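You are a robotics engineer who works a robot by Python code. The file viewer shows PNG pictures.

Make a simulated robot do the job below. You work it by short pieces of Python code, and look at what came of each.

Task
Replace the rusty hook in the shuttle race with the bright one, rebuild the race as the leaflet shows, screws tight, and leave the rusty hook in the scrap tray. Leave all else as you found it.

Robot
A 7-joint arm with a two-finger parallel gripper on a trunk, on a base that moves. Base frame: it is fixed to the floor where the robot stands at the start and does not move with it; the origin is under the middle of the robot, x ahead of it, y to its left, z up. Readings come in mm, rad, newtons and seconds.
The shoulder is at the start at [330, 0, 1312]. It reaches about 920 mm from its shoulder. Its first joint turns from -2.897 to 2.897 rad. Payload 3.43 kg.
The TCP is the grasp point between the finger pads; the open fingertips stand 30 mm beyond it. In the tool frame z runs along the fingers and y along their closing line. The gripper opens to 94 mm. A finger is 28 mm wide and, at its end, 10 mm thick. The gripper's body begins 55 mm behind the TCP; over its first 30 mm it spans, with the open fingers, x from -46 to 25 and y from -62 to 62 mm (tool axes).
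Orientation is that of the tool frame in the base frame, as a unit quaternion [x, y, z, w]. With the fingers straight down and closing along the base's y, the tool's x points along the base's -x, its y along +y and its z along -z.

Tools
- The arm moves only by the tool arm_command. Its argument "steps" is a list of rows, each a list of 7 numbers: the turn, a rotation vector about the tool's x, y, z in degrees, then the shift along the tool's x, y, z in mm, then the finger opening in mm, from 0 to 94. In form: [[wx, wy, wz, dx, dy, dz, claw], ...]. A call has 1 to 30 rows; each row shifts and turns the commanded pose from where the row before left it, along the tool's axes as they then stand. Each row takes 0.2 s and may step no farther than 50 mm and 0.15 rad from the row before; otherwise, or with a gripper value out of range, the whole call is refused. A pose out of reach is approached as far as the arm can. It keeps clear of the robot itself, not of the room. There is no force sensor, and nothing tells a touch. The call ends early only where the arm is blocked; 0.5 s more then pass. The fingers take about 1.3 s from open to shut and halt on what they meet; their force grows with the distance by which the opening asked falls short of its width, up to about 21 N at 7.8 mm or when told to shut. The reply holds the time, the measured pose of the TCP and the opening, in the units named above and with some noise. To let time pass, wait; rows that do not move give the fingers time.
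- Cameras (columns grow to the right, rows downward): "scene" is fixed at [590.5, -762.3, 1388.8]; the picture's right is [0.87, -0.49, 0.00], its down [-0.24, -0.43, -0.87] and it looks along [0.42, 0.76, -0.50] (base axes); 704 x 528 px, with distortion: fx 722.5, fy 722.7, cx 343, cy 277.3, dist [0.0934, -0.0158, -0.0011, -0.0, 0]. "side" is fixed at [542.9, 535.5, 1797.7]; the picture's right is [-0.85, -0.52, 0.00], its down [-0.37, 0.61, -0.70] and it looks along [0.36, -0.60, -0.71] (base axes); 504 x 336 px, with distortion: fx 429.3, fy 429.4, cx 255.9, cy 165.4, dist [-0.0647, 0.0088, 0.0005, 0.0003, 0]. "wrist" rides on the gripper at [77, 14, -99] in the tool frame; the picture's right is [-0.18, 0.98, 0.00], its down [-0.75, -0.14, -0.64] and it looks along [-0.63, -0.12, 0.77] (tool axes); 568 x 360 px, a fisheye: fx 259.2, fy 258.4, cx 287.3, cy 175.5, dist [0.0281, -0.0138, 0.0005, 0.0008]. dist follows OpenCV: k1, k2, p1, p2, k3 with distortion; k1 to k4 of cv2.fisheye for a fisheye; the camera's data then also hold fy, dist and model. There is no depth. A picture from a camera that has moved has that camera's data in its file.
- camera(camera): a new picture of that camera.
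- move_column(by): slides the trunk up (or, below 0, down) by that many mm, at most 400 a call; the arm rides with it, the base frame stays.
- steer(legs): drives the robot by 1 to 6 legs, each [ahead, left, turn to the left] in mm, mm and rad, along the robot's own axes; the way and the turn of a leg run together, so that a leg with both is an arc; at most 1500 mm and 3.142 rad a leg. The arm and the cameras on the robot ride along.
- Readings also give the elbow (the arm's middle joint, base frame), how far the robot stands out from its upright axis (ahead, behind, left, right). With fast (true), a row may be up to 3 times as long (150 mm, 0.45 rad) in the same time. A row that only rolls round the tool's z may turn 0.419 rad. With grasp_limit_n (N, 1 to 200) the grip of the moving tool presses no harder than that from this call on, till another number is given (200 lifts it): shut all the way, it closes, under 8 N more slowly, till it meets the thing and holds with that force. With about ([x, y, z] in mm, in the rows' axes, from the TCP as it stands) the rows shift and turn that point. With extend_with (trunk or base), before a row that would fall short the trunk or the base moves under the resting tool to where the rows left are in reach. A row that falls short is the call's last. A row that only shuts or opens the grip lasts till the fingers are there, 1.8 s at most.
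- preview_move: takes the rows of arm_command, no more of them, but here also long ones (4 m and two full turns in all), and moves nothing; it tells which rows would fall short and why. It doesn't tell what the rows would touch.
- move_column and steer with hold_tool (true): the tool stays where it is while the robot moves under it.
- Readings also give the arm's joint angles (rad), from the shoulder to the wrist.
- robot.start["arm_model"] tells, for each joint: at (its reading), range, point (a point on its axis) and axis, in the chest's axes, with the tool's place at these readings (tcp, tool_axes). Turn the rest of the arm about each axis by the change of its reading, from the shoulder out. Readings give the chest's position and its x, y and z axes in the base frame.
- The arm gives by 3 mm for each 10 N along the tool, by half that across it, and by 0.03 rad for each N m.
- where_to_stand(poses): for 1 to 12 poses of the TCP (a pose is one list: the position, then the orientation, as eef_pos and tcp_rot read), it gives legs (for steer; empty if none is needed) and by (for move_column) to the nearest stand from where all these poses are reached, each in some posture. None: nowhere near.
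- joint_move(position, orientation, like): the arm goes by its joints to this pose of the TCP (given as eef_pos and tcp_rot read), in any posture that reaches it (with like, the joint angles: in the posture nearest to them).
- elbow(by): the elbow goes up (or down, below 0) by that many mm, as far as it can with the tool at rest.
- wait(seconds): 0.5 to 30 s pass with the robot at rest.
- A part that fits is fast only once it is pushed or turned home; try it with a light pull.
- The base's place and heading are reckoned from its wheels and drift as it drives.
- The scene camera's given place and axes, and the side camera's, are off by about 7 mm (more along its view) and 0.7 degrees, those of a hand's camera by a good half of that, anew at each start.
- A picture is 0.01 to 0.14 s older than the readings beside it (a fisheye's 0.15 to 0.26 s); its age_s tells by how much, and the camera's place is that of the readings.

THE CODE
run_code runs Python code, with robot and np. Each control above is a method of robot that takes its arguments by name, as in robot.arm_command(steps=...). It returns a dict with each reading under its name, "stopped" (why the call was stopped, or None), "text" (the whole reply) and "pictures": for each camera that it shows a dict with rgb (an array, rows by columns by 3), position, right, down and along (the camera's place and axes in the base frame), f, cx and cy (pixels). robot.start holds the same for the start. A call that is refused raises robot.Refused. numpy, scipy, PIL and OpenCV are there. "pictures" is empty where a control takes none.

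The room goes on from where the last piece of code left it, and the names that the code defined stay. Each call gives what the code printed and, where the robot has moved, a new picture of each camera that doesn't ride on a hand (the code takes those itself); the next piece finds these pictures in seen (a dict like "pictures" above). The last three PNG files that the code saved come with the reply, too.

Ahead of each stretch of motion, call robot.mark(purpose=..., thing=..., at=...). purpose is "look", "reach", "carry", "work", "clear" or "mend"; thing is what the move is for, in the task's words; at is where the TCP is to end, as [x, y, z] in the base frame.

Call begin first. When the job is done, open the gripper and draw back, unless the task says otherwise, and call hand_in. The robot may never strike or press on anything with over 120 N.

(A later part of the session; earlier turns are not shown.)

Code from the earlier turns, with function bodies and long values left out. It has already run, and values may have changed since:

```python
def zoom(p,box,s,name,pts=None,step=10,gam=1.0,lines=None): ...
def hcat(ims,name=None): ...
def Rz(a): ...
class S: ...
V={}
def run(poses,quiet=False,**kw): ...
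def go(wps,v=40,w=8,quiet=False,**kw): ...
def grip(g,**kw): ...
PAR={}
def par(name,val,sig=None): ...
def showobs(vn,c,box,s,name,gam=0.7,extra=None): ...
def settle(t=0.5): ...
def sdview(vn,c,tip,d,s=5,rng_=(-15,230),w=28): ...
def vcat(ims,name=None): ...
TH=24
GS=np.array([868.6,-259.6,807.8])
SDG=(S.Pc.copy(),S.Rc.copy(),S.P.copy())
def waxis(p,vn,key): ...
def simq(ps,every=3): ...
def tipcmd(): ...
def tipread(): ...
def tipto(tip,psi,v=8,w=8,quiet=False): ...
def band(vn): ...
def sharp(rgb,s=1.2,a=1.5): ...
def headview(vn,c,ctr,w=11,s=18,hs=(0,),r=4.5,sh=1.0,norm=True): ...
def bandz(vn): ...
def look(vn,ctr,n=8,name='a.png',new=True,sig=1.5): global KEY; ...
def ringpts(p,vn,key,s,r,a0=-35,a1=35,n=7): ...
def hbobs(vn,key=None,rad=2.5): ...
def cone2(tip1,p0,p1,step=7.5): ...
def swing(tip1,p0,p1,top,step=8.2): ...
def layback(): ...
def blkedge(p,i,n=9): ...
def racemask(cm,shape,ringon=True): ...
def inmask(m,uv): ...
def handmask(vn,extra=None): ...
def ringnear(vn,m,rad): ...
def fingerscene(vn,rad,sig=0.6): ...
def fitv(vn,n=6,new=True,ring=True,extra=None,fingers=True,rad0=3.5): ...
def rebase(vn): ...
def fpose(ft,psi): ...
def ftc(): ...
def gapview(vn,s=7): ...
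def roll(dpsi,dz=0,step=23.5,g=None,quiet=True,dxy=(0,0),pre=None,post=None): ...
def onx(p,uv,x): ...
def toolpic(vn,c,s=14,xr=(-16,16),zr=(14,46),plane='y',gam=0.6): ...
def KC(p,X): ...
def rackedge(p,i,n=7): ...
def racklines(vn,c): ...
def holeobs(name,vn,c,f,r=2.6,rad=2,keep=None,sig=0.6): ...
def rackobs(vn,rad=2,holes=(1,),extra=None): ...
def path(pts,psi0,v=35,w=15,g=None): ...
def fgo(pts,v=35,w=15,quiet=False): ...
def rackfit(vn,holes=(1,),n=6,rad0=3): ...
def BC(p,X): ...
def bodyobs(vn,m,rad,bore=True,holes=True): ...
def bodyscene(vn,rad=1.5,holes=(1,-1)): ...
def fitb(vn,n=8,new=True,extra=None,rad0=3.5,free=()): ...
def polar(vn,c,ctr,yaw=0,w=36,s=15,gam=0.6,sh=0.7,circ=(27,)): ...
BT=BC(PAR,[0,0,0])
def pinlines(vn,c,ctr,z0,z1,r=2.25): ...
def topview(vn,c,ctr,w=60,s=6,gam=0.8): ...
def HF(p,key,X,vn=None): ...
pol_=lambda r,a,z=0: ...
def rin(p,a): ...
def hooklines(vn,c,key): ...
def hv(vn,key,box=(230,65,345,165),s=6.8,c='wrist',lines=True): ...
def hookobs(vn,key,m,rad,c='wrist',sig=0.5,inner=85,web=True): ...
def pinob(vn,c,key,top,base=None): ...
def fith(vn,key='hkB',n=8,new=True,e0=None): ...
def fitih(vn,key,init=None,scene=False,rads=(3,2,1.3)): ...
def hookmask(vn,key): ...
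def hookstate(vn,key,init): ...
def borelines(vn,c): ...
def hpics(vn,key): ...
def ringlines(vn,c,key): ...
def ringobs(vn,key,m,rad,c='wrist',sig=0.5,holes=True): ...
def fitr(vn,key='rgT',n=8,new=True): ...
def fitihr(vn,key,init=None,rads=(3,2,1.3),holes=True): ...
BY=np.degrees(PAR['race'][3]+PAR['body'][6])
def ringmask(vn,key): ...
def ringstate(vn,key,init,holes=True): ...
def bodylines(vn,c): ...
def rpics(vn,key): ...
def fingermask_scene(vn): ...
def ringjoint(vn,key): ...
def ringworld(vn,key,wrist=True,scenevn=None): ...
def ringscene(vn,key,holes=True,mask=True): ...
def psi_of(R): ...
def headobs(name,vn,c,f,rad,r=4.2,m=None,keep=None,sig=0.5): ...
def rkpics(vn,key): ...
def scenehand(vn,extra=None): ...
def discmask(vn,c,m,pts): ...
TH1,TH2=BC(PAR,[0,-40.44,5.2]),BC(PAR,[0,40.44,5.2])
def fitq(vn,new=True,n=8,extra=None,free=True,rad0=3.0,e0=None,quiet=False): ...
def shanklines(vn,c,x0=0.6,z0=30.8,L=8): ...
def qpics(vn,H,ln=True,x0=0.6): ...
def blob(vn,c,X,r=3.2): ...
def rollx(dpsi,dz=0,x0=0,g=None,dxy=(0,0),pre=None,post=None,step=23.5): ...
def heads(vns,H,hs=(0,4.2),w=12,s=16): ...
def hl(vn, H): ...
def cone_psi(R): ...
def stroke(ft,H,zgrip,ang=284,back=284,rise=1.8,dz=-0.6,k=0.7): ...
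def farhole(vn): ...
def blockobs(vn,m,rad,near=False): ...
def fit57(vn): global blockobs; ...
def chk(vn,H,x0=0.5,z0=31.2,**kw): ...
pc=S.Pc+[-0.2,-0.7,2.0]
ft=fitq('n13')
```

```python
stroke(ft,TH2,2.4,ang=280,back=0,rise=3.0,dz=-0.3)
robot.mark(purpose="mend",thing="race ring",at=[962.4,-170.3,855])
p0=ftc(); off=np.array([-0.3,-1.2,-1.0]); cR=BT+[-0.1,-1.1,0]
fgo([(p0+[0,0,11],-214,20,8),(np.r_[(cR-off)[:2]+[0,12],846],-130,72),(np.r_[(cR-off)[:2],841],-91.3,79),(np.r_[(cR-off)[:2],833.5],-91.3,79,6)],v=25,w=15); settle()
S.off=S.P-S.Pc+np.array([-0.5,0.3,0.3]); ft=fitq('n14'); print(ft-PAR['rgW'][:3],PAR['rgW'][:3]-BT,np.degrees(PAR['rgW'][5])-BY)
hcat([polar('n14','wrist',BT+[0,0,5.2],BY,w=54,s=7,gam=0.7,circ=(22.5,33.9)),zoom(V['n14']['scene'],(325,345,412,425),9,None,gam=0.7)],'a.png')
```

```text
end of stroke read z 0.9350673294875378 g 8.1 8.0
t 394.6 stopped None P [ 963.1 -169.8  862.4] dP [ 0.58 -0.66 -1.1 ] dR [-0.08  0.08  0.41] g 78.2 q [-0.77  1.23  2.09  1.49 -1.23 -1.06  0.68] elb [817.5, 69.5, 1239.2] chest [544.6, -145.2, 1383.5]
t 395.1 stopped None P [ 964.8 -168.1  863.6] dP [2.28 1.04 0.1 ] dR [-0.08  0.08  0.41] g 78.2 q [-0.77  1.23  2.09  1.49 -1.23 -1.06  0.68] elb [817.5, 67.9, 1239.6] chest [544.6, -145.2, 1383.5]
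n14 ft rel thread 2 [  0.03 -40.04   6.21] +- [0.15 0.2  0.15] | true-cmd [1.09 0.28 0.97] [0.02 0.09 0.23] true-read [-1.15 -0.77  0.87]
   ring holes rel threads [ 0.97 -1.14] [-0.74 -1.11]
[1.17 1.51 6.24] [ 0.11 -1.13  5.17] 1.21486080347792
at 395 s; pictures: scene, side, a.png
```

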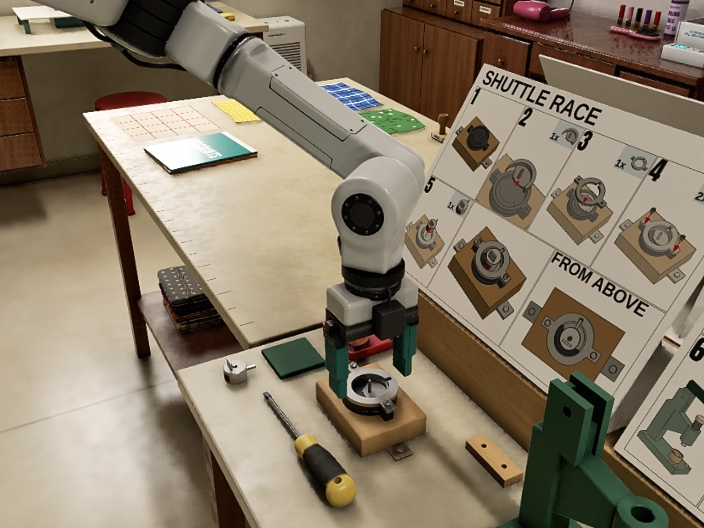

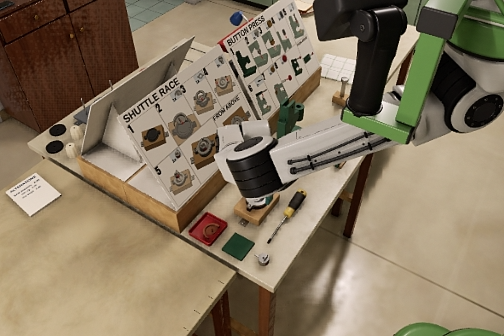

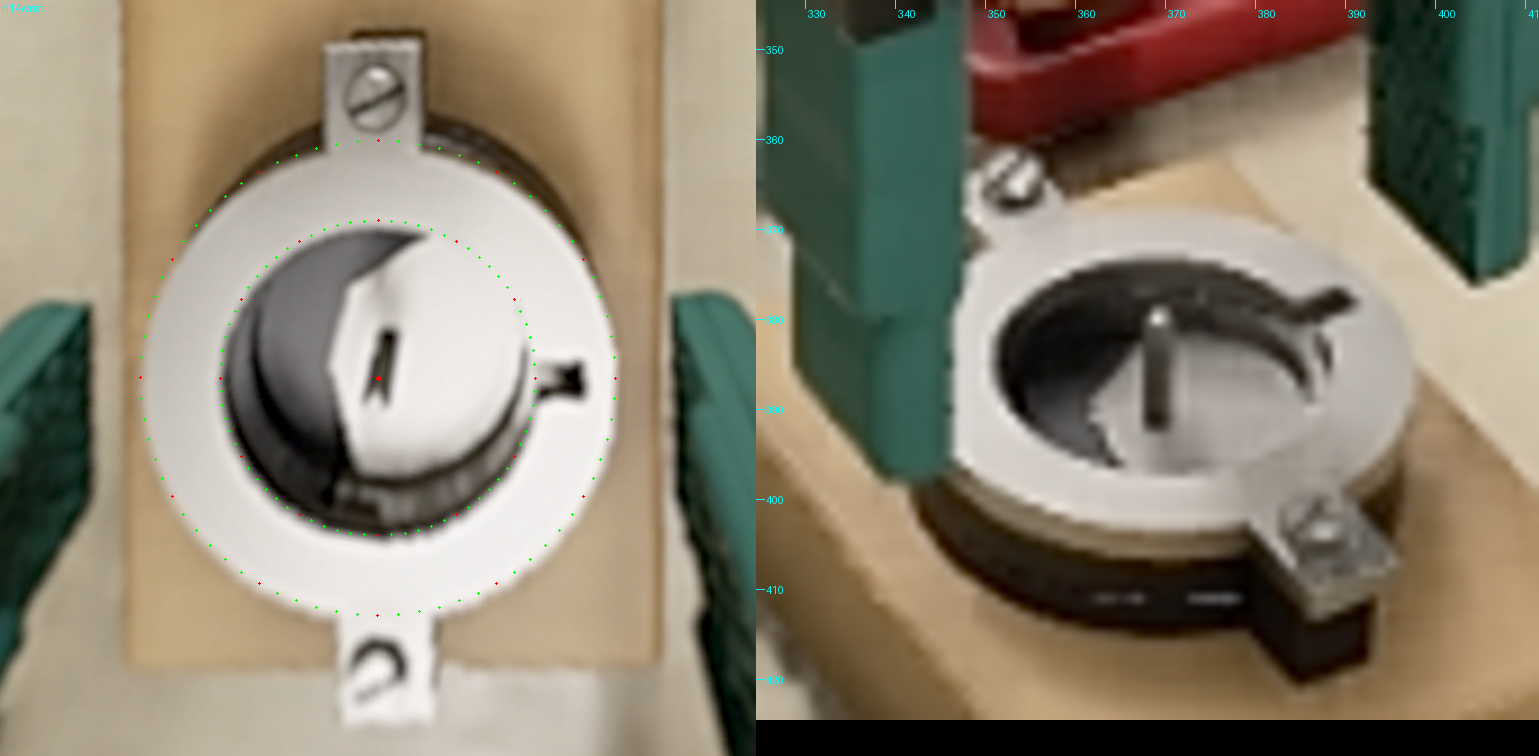

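```python
fgo([(ftc()+[-0.8,-0.9,-9.4],-91.3,75)],v=4); settle()
ft=fitq('n15'); print(ft-PAR['rgW'][:3],PAR['rgW'][:3]-BT,np.degrees(PAR['rgW'][5])-BY)
```

```text
t 397.2 stopped None P [ 962.6 -170.7  853.3] dP [ 0.88 -0.66 -0.8 ] dR [-0.08  0.08  0.41] g 75.3 q [-0.76  1.21  2.09  1.47 -1.22 -1.05  0.68] elb [816.7, 66.0, 1232.8] chest [544.6, -145.2, 1383.5]
t 397.7 stopped None P [ 962.5 -170.7  853.3] dP [ 0.78 -0.66 -0.8 ] dR [-0.08  0.08  0.41] g 75.3 q [-0.76  1.21  2.09  1.47 -1.22 -1.05  0.68] elb [816.7, 66.0, 1232.8] chest [544.6, -145.2, 1383.5]
n15 ft rel thread 1 [ 0.73 38.64 -4.05] +- [0.14 0.19 0.15] | true-cmd [ 0.08 -0.98  0.11] [ 0.18 -0.01  0.1 ] true-read [-0.71 -0.42  0.91]
   ring holes rel threads [ 0.92 -1.21] [-0.64 -1.18]
[-0.66 -0.59 -4.02] [ 0.14 -1.19  5.17] 1.1031860765026655
at 398 s; pictures: scene, side
```

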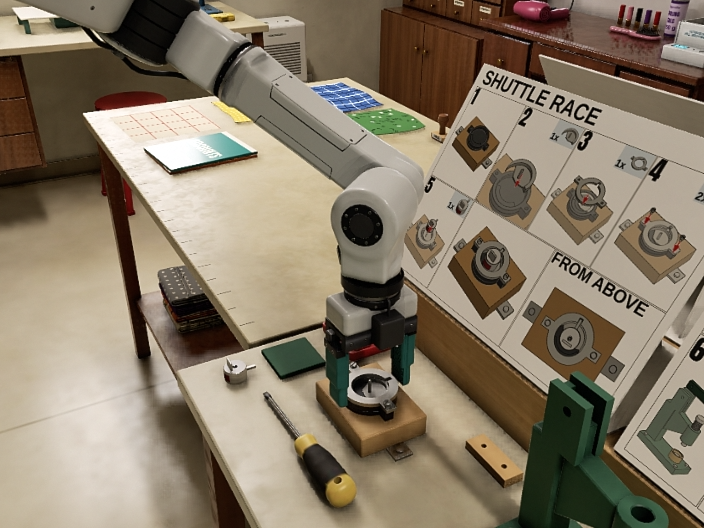

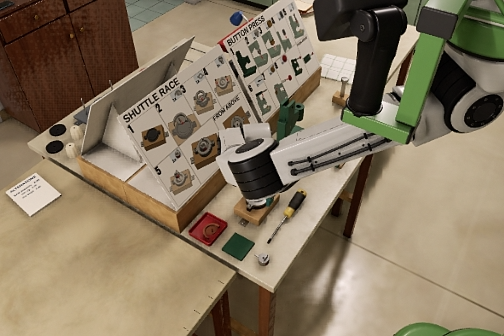

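```python
pc=S.Pc+[0.3,0,0]
run([(pc,S.Rc,73),(pc,S.Rc,0)],True)
go([(S.Pc+[0,0.95,0],Rz(-1.0)@S.Rc,0,1.0)],w=1); S.psi-=1.0; settle()
ft=fitq('n16'); print(ft-PAR['rgW'][:3],PAR['rgW'][:3]-BT,np.degrees(PAR['rgW'][5])-BY)
ft=fitq('n16',new=False); print(ft-PAR['rgW'][:3],PAR['rgW'][:3]-BT,np.degrees(PAR['rgW'][5])-BY)
hcat([polar('n16','wrist',BT+[0,0,5.2],BY,w=54,s=7,gam=0.7,circ=(22.5,33.9)),zoom(V['n16']['scene'],(325,345,412,425),9,None,gam=0.7)],'a.png')
```

```text
t 400.0 stopped None P [ 963.  -170.5  853.7] dP [ 0.98 -1.41 -0.4 ] dR [-0.16  0.    1.41] g 67.9 q [-0.76  1.21  2.09  1.47 -1.22 -1.04  0.68] elb [816.7, 66.0, 1232.8] chest [544.5, -145.4, 1383.6]
t 400.5 stopped None P [ 963.  -170.6  853.6] dP [ 0.98 -1.51 -0.5 ] dR [-0.08  0.08  1.41] g 67.9 q [-0.76  1.21  2.09  1.47 -1.22 -1.05  0.68] elb [816.7, 66.0, 1232.8] chest [544.5, -145.3, 1383.5]
n16 ft rel thread 1 [ 1.16 38.89 -3.54] +- [0.14 0.19 0.17] | true-cmd [ 0.2  -1.68  0.63] [ 0.14 -0.05  1.  ] true-read [-0.81 -0.24  1.13]
   ring holes rel threads [ 0.76 -1.16] [-0.72 -1.13]
[-0.11 -0.38 -3.51] [ 0.02 -1.15  5.18] 1.0494534743436867
n16 ft rel thread 1 [ 1.15 38.89 -3.54] +- [0.14 0.19 0.17] | true-cmd [ 0.2  -1.68  0.63] [ 0.13 -0.05  0.99] true-read [-0.82 -0.24  1.13]
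   ring holes rel threads [ 0.74 -1.16] [-0.73 -1.13]
[-0.11 -0.39 -3.52] [ 0.01 -1.14  5.18] 1.0408111858934865
at 400 s; pictures: scene, side, a.png
```

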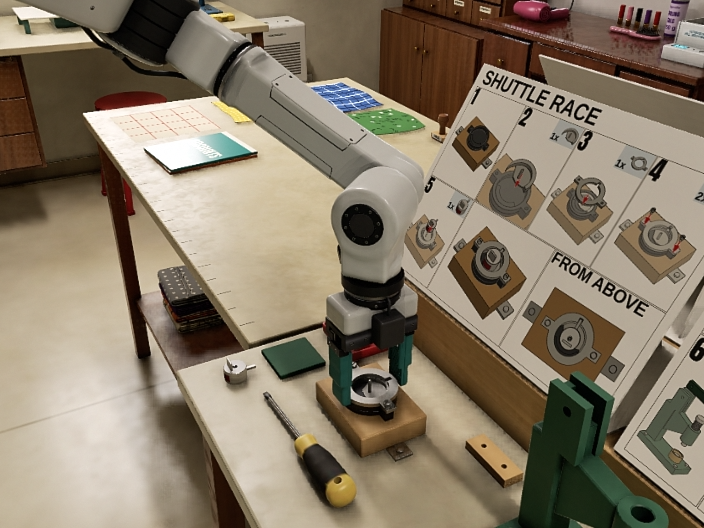

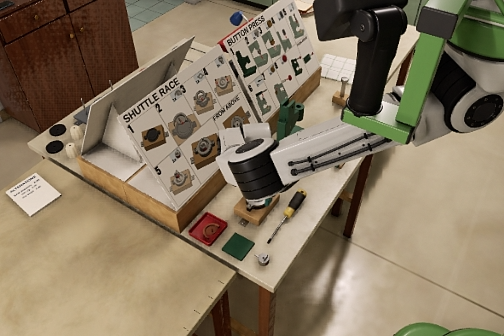

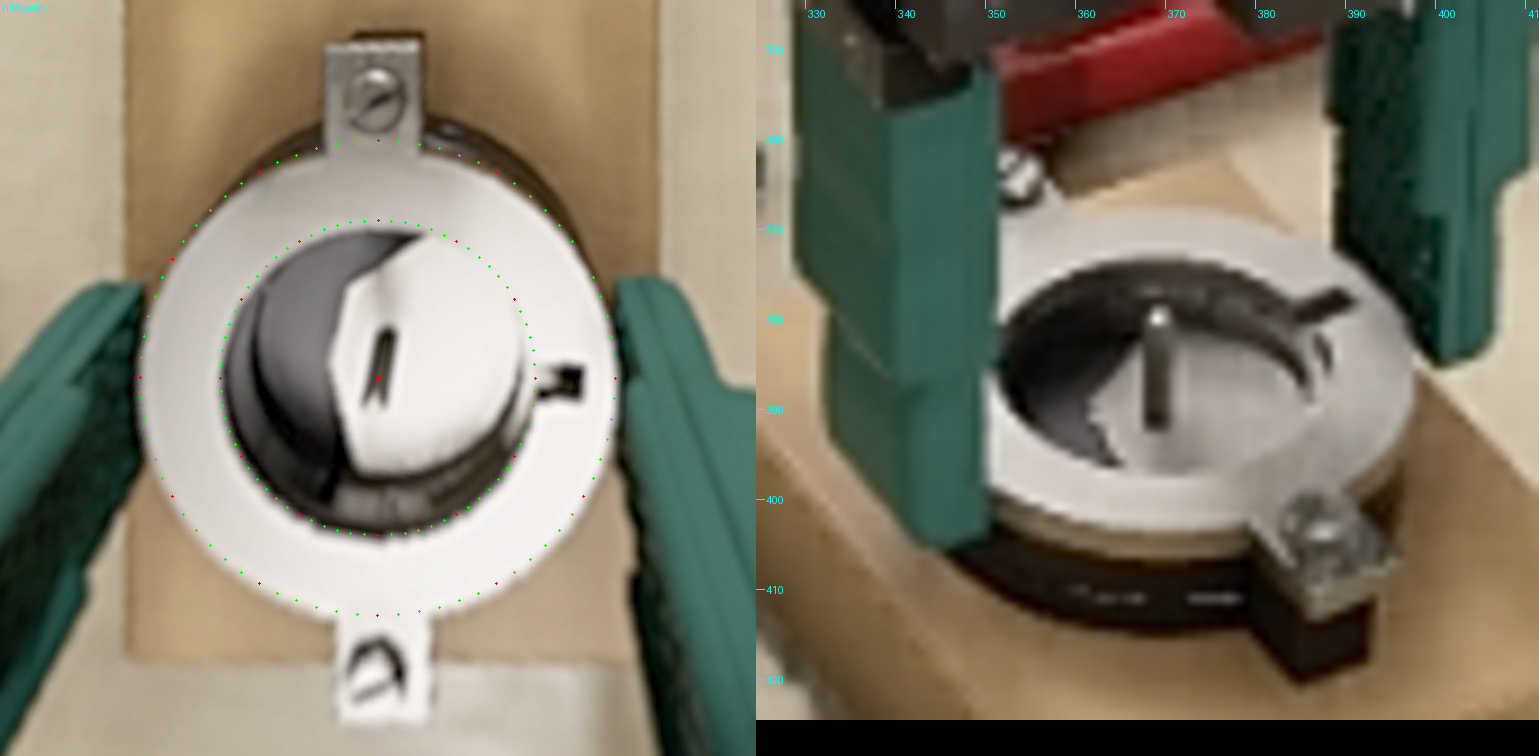

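```python
go([(S.Pc+[0,0.9,0],Rz(-0.5)@S.Rc,0,1.0)],w=1); S.psi-=0.5; settle()
ft=fitq('n17'); ft=fitq('n17',new=False); print(ft-PAR['rgW'][:3],PAR['rgW'][:3]-BT,np.degrees(PAR['rgW'][5])-BY)
hcat([polar('n17','wrist',BT+[0,0,5.2],BY,w=54,s=7,gam=0.7,circ=(22.5,33.9)),zoom(V['n17']['scene'],(325,345,412,425),9,None,gam=0.7)],'a.png')
```

```text
t 401.1 stopped None P [ 963.  -170.4  853.6] dP [ 0.98 -2.21 -0.5 ] dR [-0.57  0.09  1.67] g 67.9 q [-0.77  1.21  2.09  1.47 -1.22 -1.04  0.69] elb [814.5, 65.9, 1235.7] chest [544.6, -145.4, 1383.5]
t 401.6 stopped None P [ 963.1 -170.4  853.6] dP [ 1.08 -2.21 -0.5 ] dR [-0.64  0.18  1.5 ] g 67.7 q [-0.77  1.21  2.09  1.47 -1.22 -1.04  0.7 ] elb [813.0, 66.9, 1232.2] chest [544.6, -145.4, 1383.5]
n17 ft rel thread 1 [ 1.15 38.84 -3.6 ] +- [0.14 0.19 0.17] | true-cmd [ 0.19 -2.63  0.56] [-0.3   0.02  1.28] true-read [-0.88 -0.27  1.06]
   ring holes rel threads [ 0.76 -1.12] [-0.69 -1.09]
n17 ft rel thread 1 [ 1.14 38.84 -3.6 ] +- [0.14 0.19 0.17] | true-cmd [ 0.19 -2.63  0.56] [-0.29  0.03  1.28] true-read [-0.88 -0.27  1.06]
   ring holes rel threads [ 0.76 -1.12] [-0.69 -1.09]
[-0.15 -0.47 -3.59] [ 0.03 -1.11  5.18] 1.024488833504903
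at 402 s; pictures: scene, side, a.png
```

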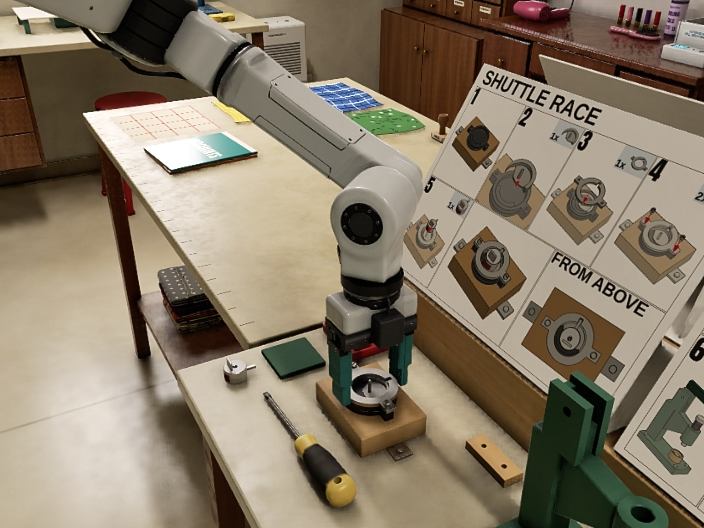

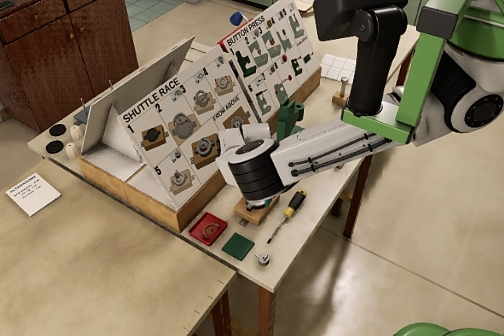

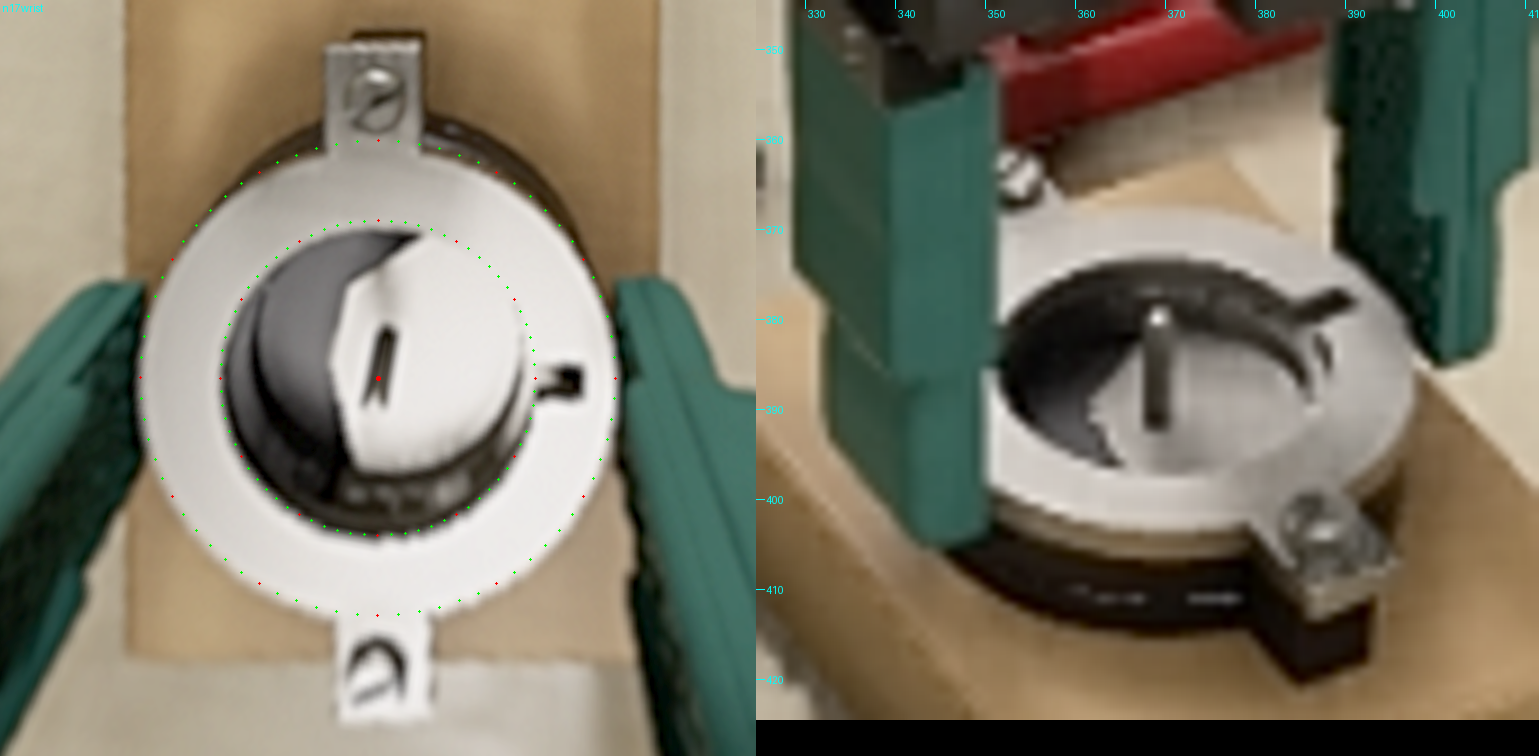

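```python
robot.mark(purpose="mend",thing="second screw",at=[963.6,-128.8,860.5])
go([(S.Pc+[0,-1.6,0],Rz(1.5)@S.Rc,0,2.0)],w=2,quiet=True); S.psi+=1.5; grip(75,quiet=True)
p0=ftc(); off=np.array([-0.2,-1.0,0.0]); t2=TH2-off
fgo([(p0+[0,0,15],-91.3,72,10),(t2+[0,-6,13],-150,22),(t2+[0,0,10],-161,17,10),(t2+[0,0,5.5],-161,16,5)],v=20,w=14); settle()
S.off=S.P-S.Pc+np.array([-0.6,0.0,0.6]); ft=fitq('n18',free=False); heads(['n18'],TH2)
hcat([showobs('n18','wrist',(150,30,420,230),3.5,None),showobs('n18','scene',(325,335,410,425),8,None)],'b.png')
```

```text
t 405.6 stopped None P [ 965.8 -130.   862.3] dP [ 2.03 -2.18 -1.46] dR [-0.11 -0.02  0.23] g 17.0 q [-0.79  1.33  2.21  1.48 -1.34 -0.92  1.94] elb [818.9, 83.5, 1270.9] chest [544.6, -145.2, 1383.2]
t 406.1 stopped None P [ 965.9 -130.3  862.7] dP [ 2.13 -2.48 -1.06] dR [-0.11 -0.02  0.34] g 17.0 q [-0.79  1.33  2.21  1.48 -1.34 -0.92  1.94] elb [818.9, 83.5, 1270.9] chest [544.6, -145.2, 1383.2]
n18 ft rel thread 2 [ 1.06 -1.18  5.14] +- [0.16 0.19 0.22] | true-cmd [ 0.86 -2.18 -0.36] [-0.35 -0.23  0.16] true-read [-1.39  0.47  0.7 ]
   ring holes rel threads [ 0.76 -1.12] [-0.7  -1.08]
at 406 s; pictures: scene, side, a.png, b.png
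```

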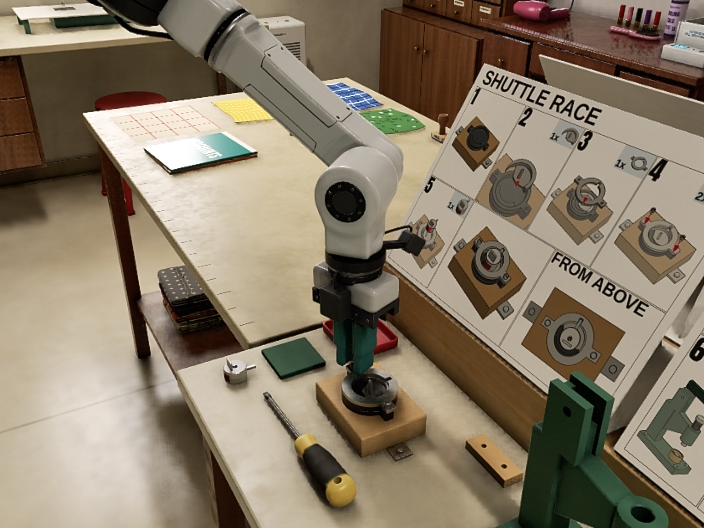

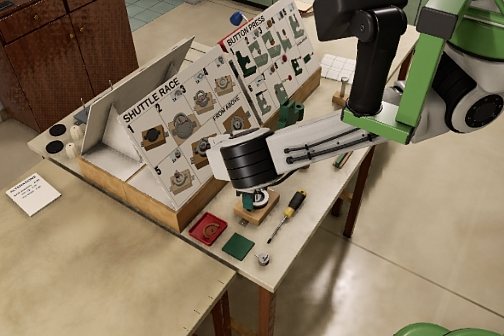

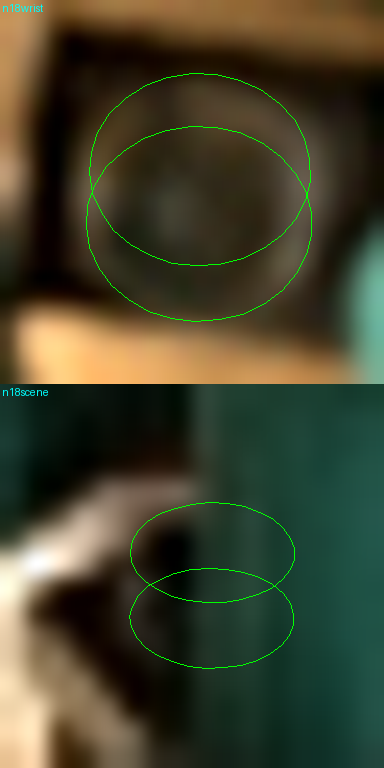

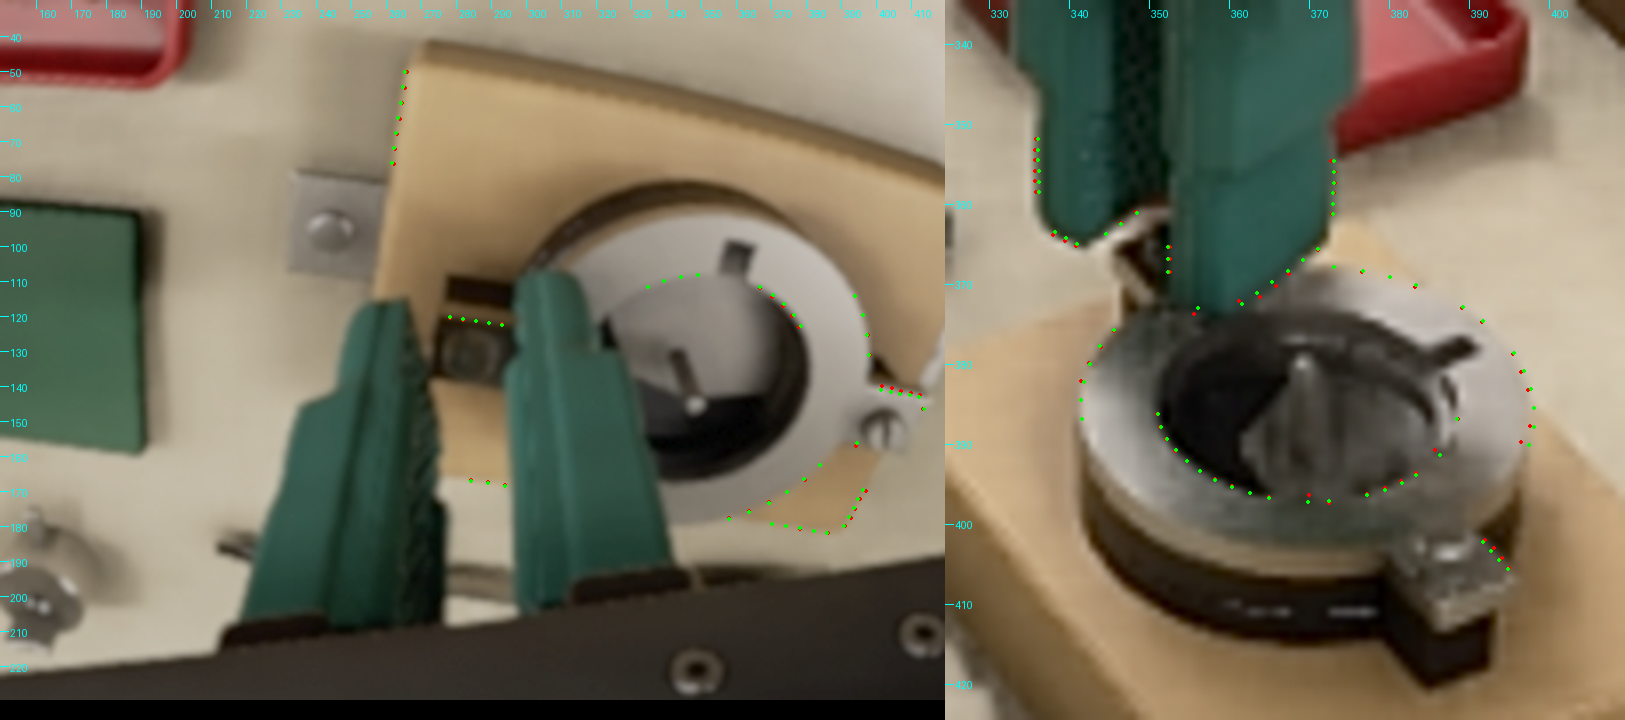

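```python
pc=S.Pc+[-0.7,0.8,-3.3]
run([(S.Pc+[-0.7,0.8,-1.5],S.Rc,15),(pc,S.Rc,13),(pc,S.Rc,0)],True); print('grip z',S.P[2]-30-TH2[2],S.g)
rollx(85,dz=0.2,step=15); print(S.g); run([(S.Pc,S.Rc,16)],True)
robot.mark(purpose="mend",thing="race ring",at=[962.4,-170.3,855])
p0=ftc(); off=np.array([0.3,-1.2,0.0]); cR=BT+[0.0,-1.1,0]-off
fgo([(p0+[0,0,10],-76,22,8),(np.r_[cR[:2],839],-91.3,76,16),(np.r_[cR[:2],830],-91.3,77,5)],w=10); settle()
S.off=S.P-S.Pc+np.array([-0.8,-0.3,0.9]); ft=fitq('n19'); print(ft-PAR['rgW'][:3],PAR['rgW'][:3]-BT,np.degrees(PAR['rgW'][5])-BY)
hcat([polar('n19','wrist',BT+[0,0,5.2],BY,w=54,s=7,gam=0.7,circ=(22.5,33.9)),zoom(V['n19']['scene'],(325,345,412,425),9,None,gam=0.7)],'a.png')
```

```text
grip z 1.6350673294874696 7.9
7.8
t 412.0 stopped None P [ 963.6 -169.5  858. ] dP [ 1.58 -0.36 -2.  ] dR [0.08 0.24 0.33] g 80.2 q [-0.76  1.23  2.1   1.49 -1.23 -1.05  0.68] elb [817.4, 67.4, 1242.5] chest [546.2, -144.6, 1380.3]
t 412.5 stopped None P [ 963.5 -168.9  859.5] dP [ 1.48  0.24 -0.5 ] dR [0.17 0.32 0.33] g 77.2 q [-0.76  1.23  2.1   1.49 -1.23 -1.05  0.68] elb [817.4, 67.4, 1242.5] chest [546.2, -144.6, 1380.3]
n19 ft rel thread 2 [ -1.53 -40.     1.45] +- [0.14 0.19 0.15] | true-cmd [ 0.02  0.32 -0.29] [0.23 0.29 0.02] true-read [-1.31 -0.04  0.21]
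   ring holes rel threads [ 0.7  -1.17] [-0.66 -1.14]
[-0.3   1.58  1.46] [ 0.02 -1.16  5.18] 0.9595012705410503
at 413 s; pictures: scene, side, a.png
```

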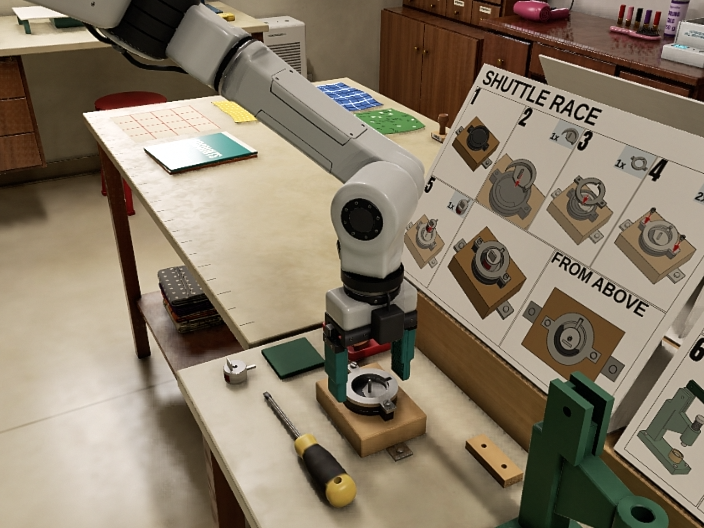

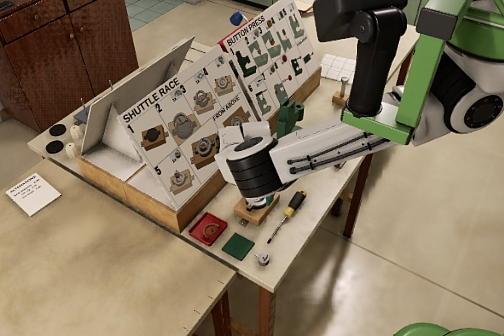

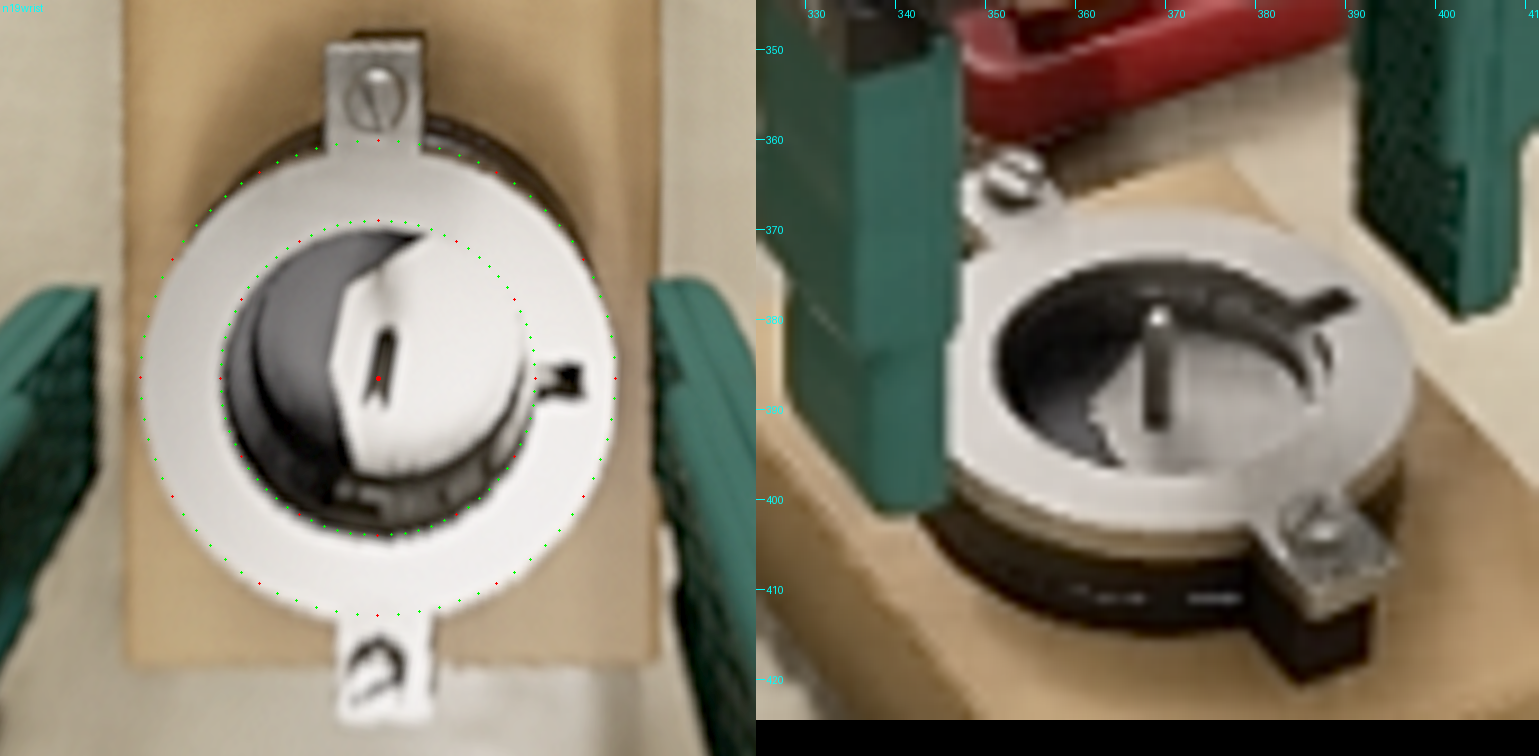

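```python
pc=S.Pc+[0.2,-0.9,-4.2]
run([(S.Pc+[0.2,-0.9,-2.5],S.Rc,75),(pc,S.Rc,73),(pc,S.Rc,0)],True); settle()
ft=fitq('n20'); print(ft-PAR['rgW'][:3],PAR['rgW'][:3]-BT,np.degrees(PAR['rgW'][5])-BY)
d=BT[:2]+[0,0.05]-PAR['rgW'][:2]; dy=np.degrees(PAR['rgW'][5])-BY
go([(S.Pc+[d[0],d[1],0],Rz(-dy)@S.Rc,0,1.0)],w=1); S.psi-=dy; settle()
ft=fitq('n21'); ft=fitq('n21',new=False); print(ft-PAR['rgW'][:3],PAR['rgW'][:3]-BT,np.degrees(PAR['rgW'][5])-BY)
hcat([polar('n21','wrist',BT+[0,0,5.2],BY,w=54,s=7,gam=0.7,circ=(22.5,33.9)),zoom(V['n21']['scene'],(325,345,412,425),9,None,gam=0.7)],'a.png')
```

```text
t 414.5 stopped None P [ 963.2 -171.4  854.8] dP [ 0.98 -1.36 -1.  ] dR [0.   0.16 0.33] g 67.4 q [-0.76  1.22  2.1   1.48 -1.22 -1.04  0.68] elb [814.4, 66.7, 1239.5] chest [546.2, -144.6, 1380.4]
n20 ft rel thread 1 [ 1.69 39.39 -2.42] +- [0.15 0.19 0.17] | true-cmd [ 0.53 -0.23  0.05] [ 0.4  -0.06  0.03] true-read [-0.49  0.91  1.05]
   ring holes rel threads [ 0.86 -1.07] [ 0.16 -1.05]
[-0.08  0.03 -2.41] [ 0.51 -1.06  5.19] 0.49845776406153486
t 415.2 stopped None P [ 963.7 -169.5  854.3] dP [ 1.99 -0.57 -1.5 ] dR [0.   0.16 0.34] g 67.4 q [-0.76  1.22  2.1   1.48 -1.22 -1.04  0.69] elb [814.4, 66.7, 1239.5] chest [546.2, -144.6, 1380.3]
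t 415.7 stopped None P [ 963.6 -169.5  854.3] dP [ 1.89 -0.57 -1.5 ] dR [0.08 0.08 0.34] g 67.4 q [-0.76  1.22  2.1   1.48 -1.22 -1.04  0.69] elb [814.4, 66.7, 1239.5] chest [546.2, -144.6, 1380.4]
n21 ft rel thread 1 [ 1.07 39.97 -2.47] +- [0.14 0.2  0.17] | true-cmd [ 0.42 -0.76 -0.  ] [ 0.32 -0.02  0.05] true-read [-1.48 -0.37  1.5 ]
   ring holes rel threads [-0.17 -0.48] [-0.14 -0.48]
n21 ft rel thread 1 [ 1.04 40.01 -2.47] +- [0.14 0.19 0.17] | true-cmd [ 0.4  -0.73 -0.01] [ 0.3  -0.03  0.  ] true-read [-1.51 -0.32  1.49]
   ring holes rel threads [-0.26 -0.43] [-0.13 -0.43]
[-0.02  0.02 -2.48] [-0.19 -0.43  5.21] -0.09408826374414958
at 416 s; pictures: scene, side, a.png
```

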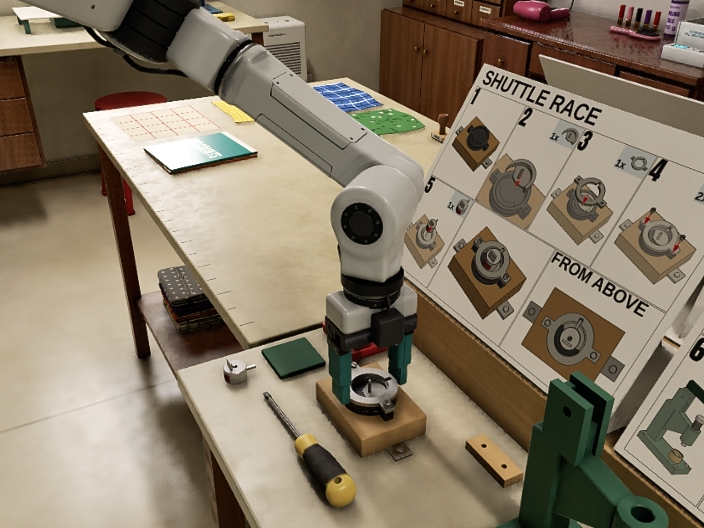

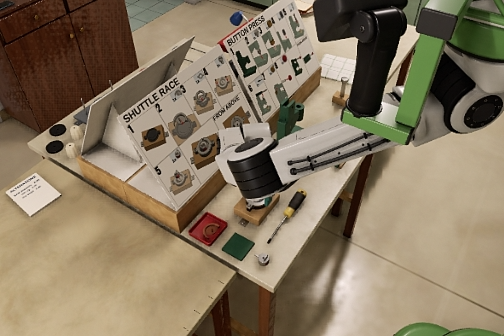

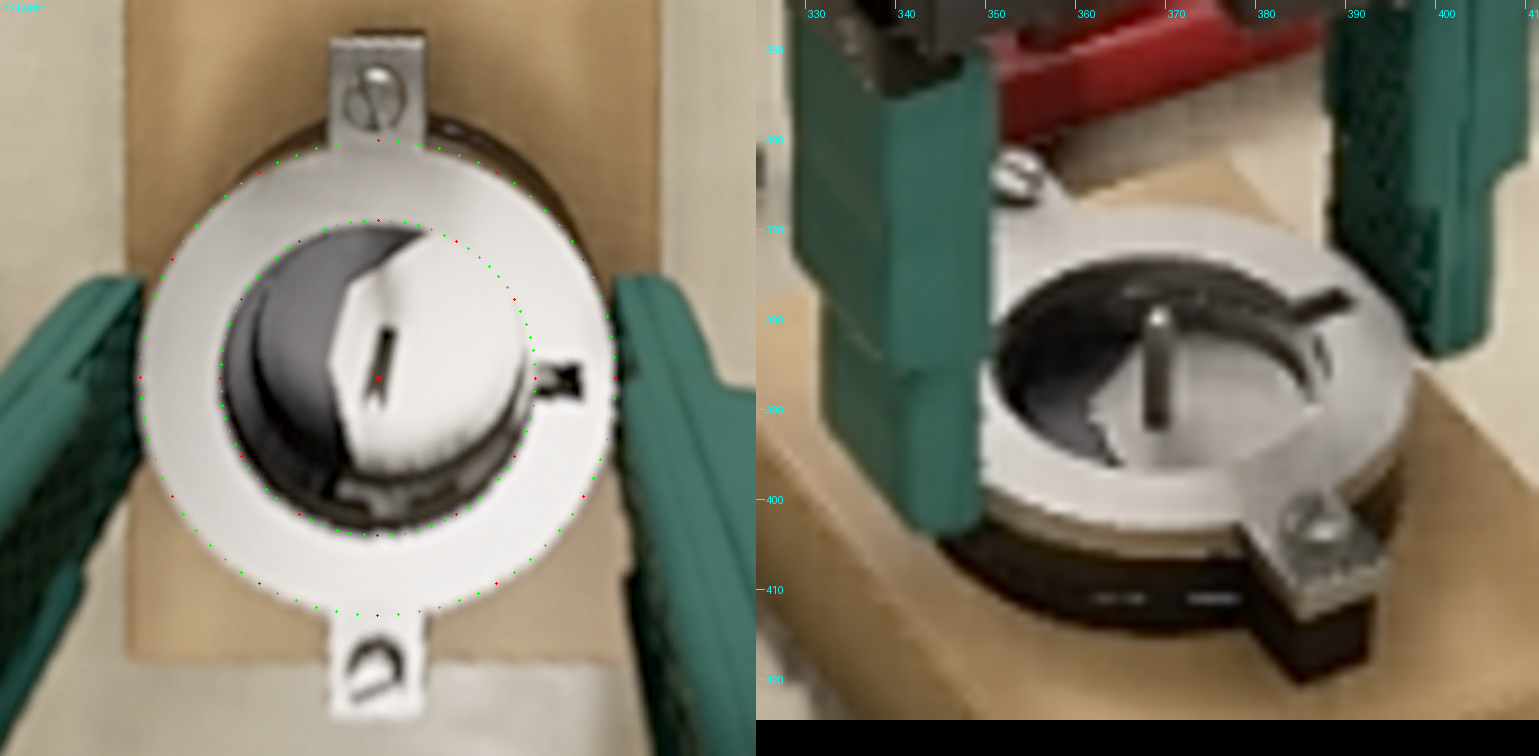

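```python
go([(S.Pc+[0.1,0.5,0],None,0,1.0)]); settle()
ft=fitq('n22'); print(ft-PAR['rgW'][:3],PAR['rgW'][:3]-BT,np.degrees(PAR['rgW'][5])-BY)
print(PAR['sd'],PAR['sdr'],PAR['hb'],TH,GS,SDG,[(k,PAR[k]) for k in PAR if k.startswith('t')and k!='tmpR'])
for k in ['s7','s8','s9','d1','d2']: print(k,V[k]['P'],V[k]['g'])
```

```text
t 416.4 stopped None P [ 963.3 -168.9  854.9] dP [ 1.49 -0.47 -0.9 ] dR [-0.08  0.24  0.34] g 67.4 q [-0.76  1.22  2.1   1.48 -1.22 -1.04  0.69] elb [817.6, 67.6, 1238.2] chest [546.2, -144.6, 1380.3]
t 416.9 stopped None P [ 963.3 -168.9  854.9] dP [ 1.49 -0.47 -0.9 ] dR [-0.08  0.24  0.34] g 67.4 q [-0.76  1.22  2.1   1.48 -1.23 -1.04  0.69] elb [817.6, 67.6, 1238.2] chest [546.1, -144.6, 1380.4]
n22 ft rel thread 2 [ -0.93 -39.97  -2.44] +- [0.15 0.2  0.17] | true-cmd [ 0.84 -0.36  0.03] [ 0.22  0.05 -0.04] true-read [-0.63 -0.01  0.93]
   ring holes rel threads [0.13 0.31] [0.45 0.3 ]
[ 0.04  0.15 -2.46] [0.29 0.3  5.22] -0.2252902487564572
[841.69 -74.62 784.74  -1.42   0.07] [ 2.71 12.46] [134.11 110.88] 24 [ 868.6 -259.6  807.8] (array([ 868.6, -259.1,  807.8]), array([[ 0.01,  1.  ,  0.02],
       [ 0.41, -0.02,  0.91],
       [ 0.91,  0.  , -0.41]]), array([ 868.3, -261.3,  808.1])) [('t9', array([ 56.45,  -5.09, 184.14,   0.36,  -0.03])), ('t_d5', array([ 56.  ,  -3.74, 184.07,   0.36,  -0.02])), ('t_d6', array([ 54.74,  -3.44, 184.23,   0.35,  -0.02])), ('t_d7', array([ 54.59,  -3.33, 184.42,   0.35,  -0.02])), ('t_d8', array([ 54.78,  -2.83, 184.45,   0.35,  -0.02])), ('t_d9', array([ 54.93,  -2.77, 184.53,   0.35,  -0.02])), ('t_d10', array([ 54.29,  -3.64, 184.62,   0.34,  -0.02]))]
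s7 [ 869.4 -260.3  838.2] 52.1
s8 [ 867.8 -260.3  808.1] 52.1
s9 [ 868.3 -261.3  808.1] 33.2
d1 [ 975.5 -211.7 1039.9] 33.2
d2 [ 972.9 -210.8 1025.4] 32.6
at 417 s; pictures: scene, side
```

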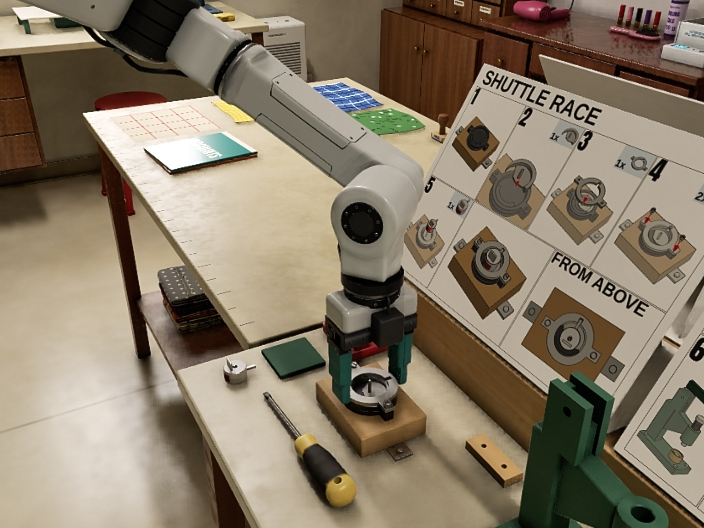

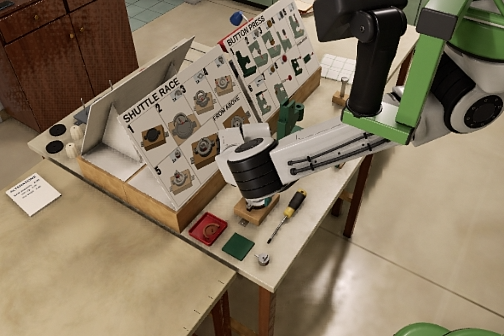

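```python
t9,d9=waxis(PAR,'s9','t9'); print('at first pick',t9,d9)
par('sd2',[867,-72,784.7,np.radians(-90),0.07],[5,5,1,.1,.02])
def sdax2(p): a,e=p['sd2'][3:5]; return p['sd2'][:3],np.array([np.cos(a)*np.cos(e),np.sin(a)*np.cos(e),np.sin(e)])
ims=[sdview('s9','scene',t9,d9,s=6),sdview('n22','scene',*sdax2(PAR),s=6),sdview('h1','wrist',*sdax2(PAR),s=6),sdview('k5','wrist',*sdax2(PAR),s=6)]
vcat(ims).save('a.png')
hcat([zoom(V['n22']['scene'],(255,385,300,430),11,None),zoom({'rgb':sharp(V['h1']['wrist']['rgb'],1.3,.7)},(120,5,165,50),11,None),zoom(V['s8']['scene'],(235,385,280,430),11,None)],'b.png')
```

```text
at first pick [866.71 -69.37 783.6 ] [ 0.01 -1.    0.06]
at 417 s; pictures: a.png, b.png
```

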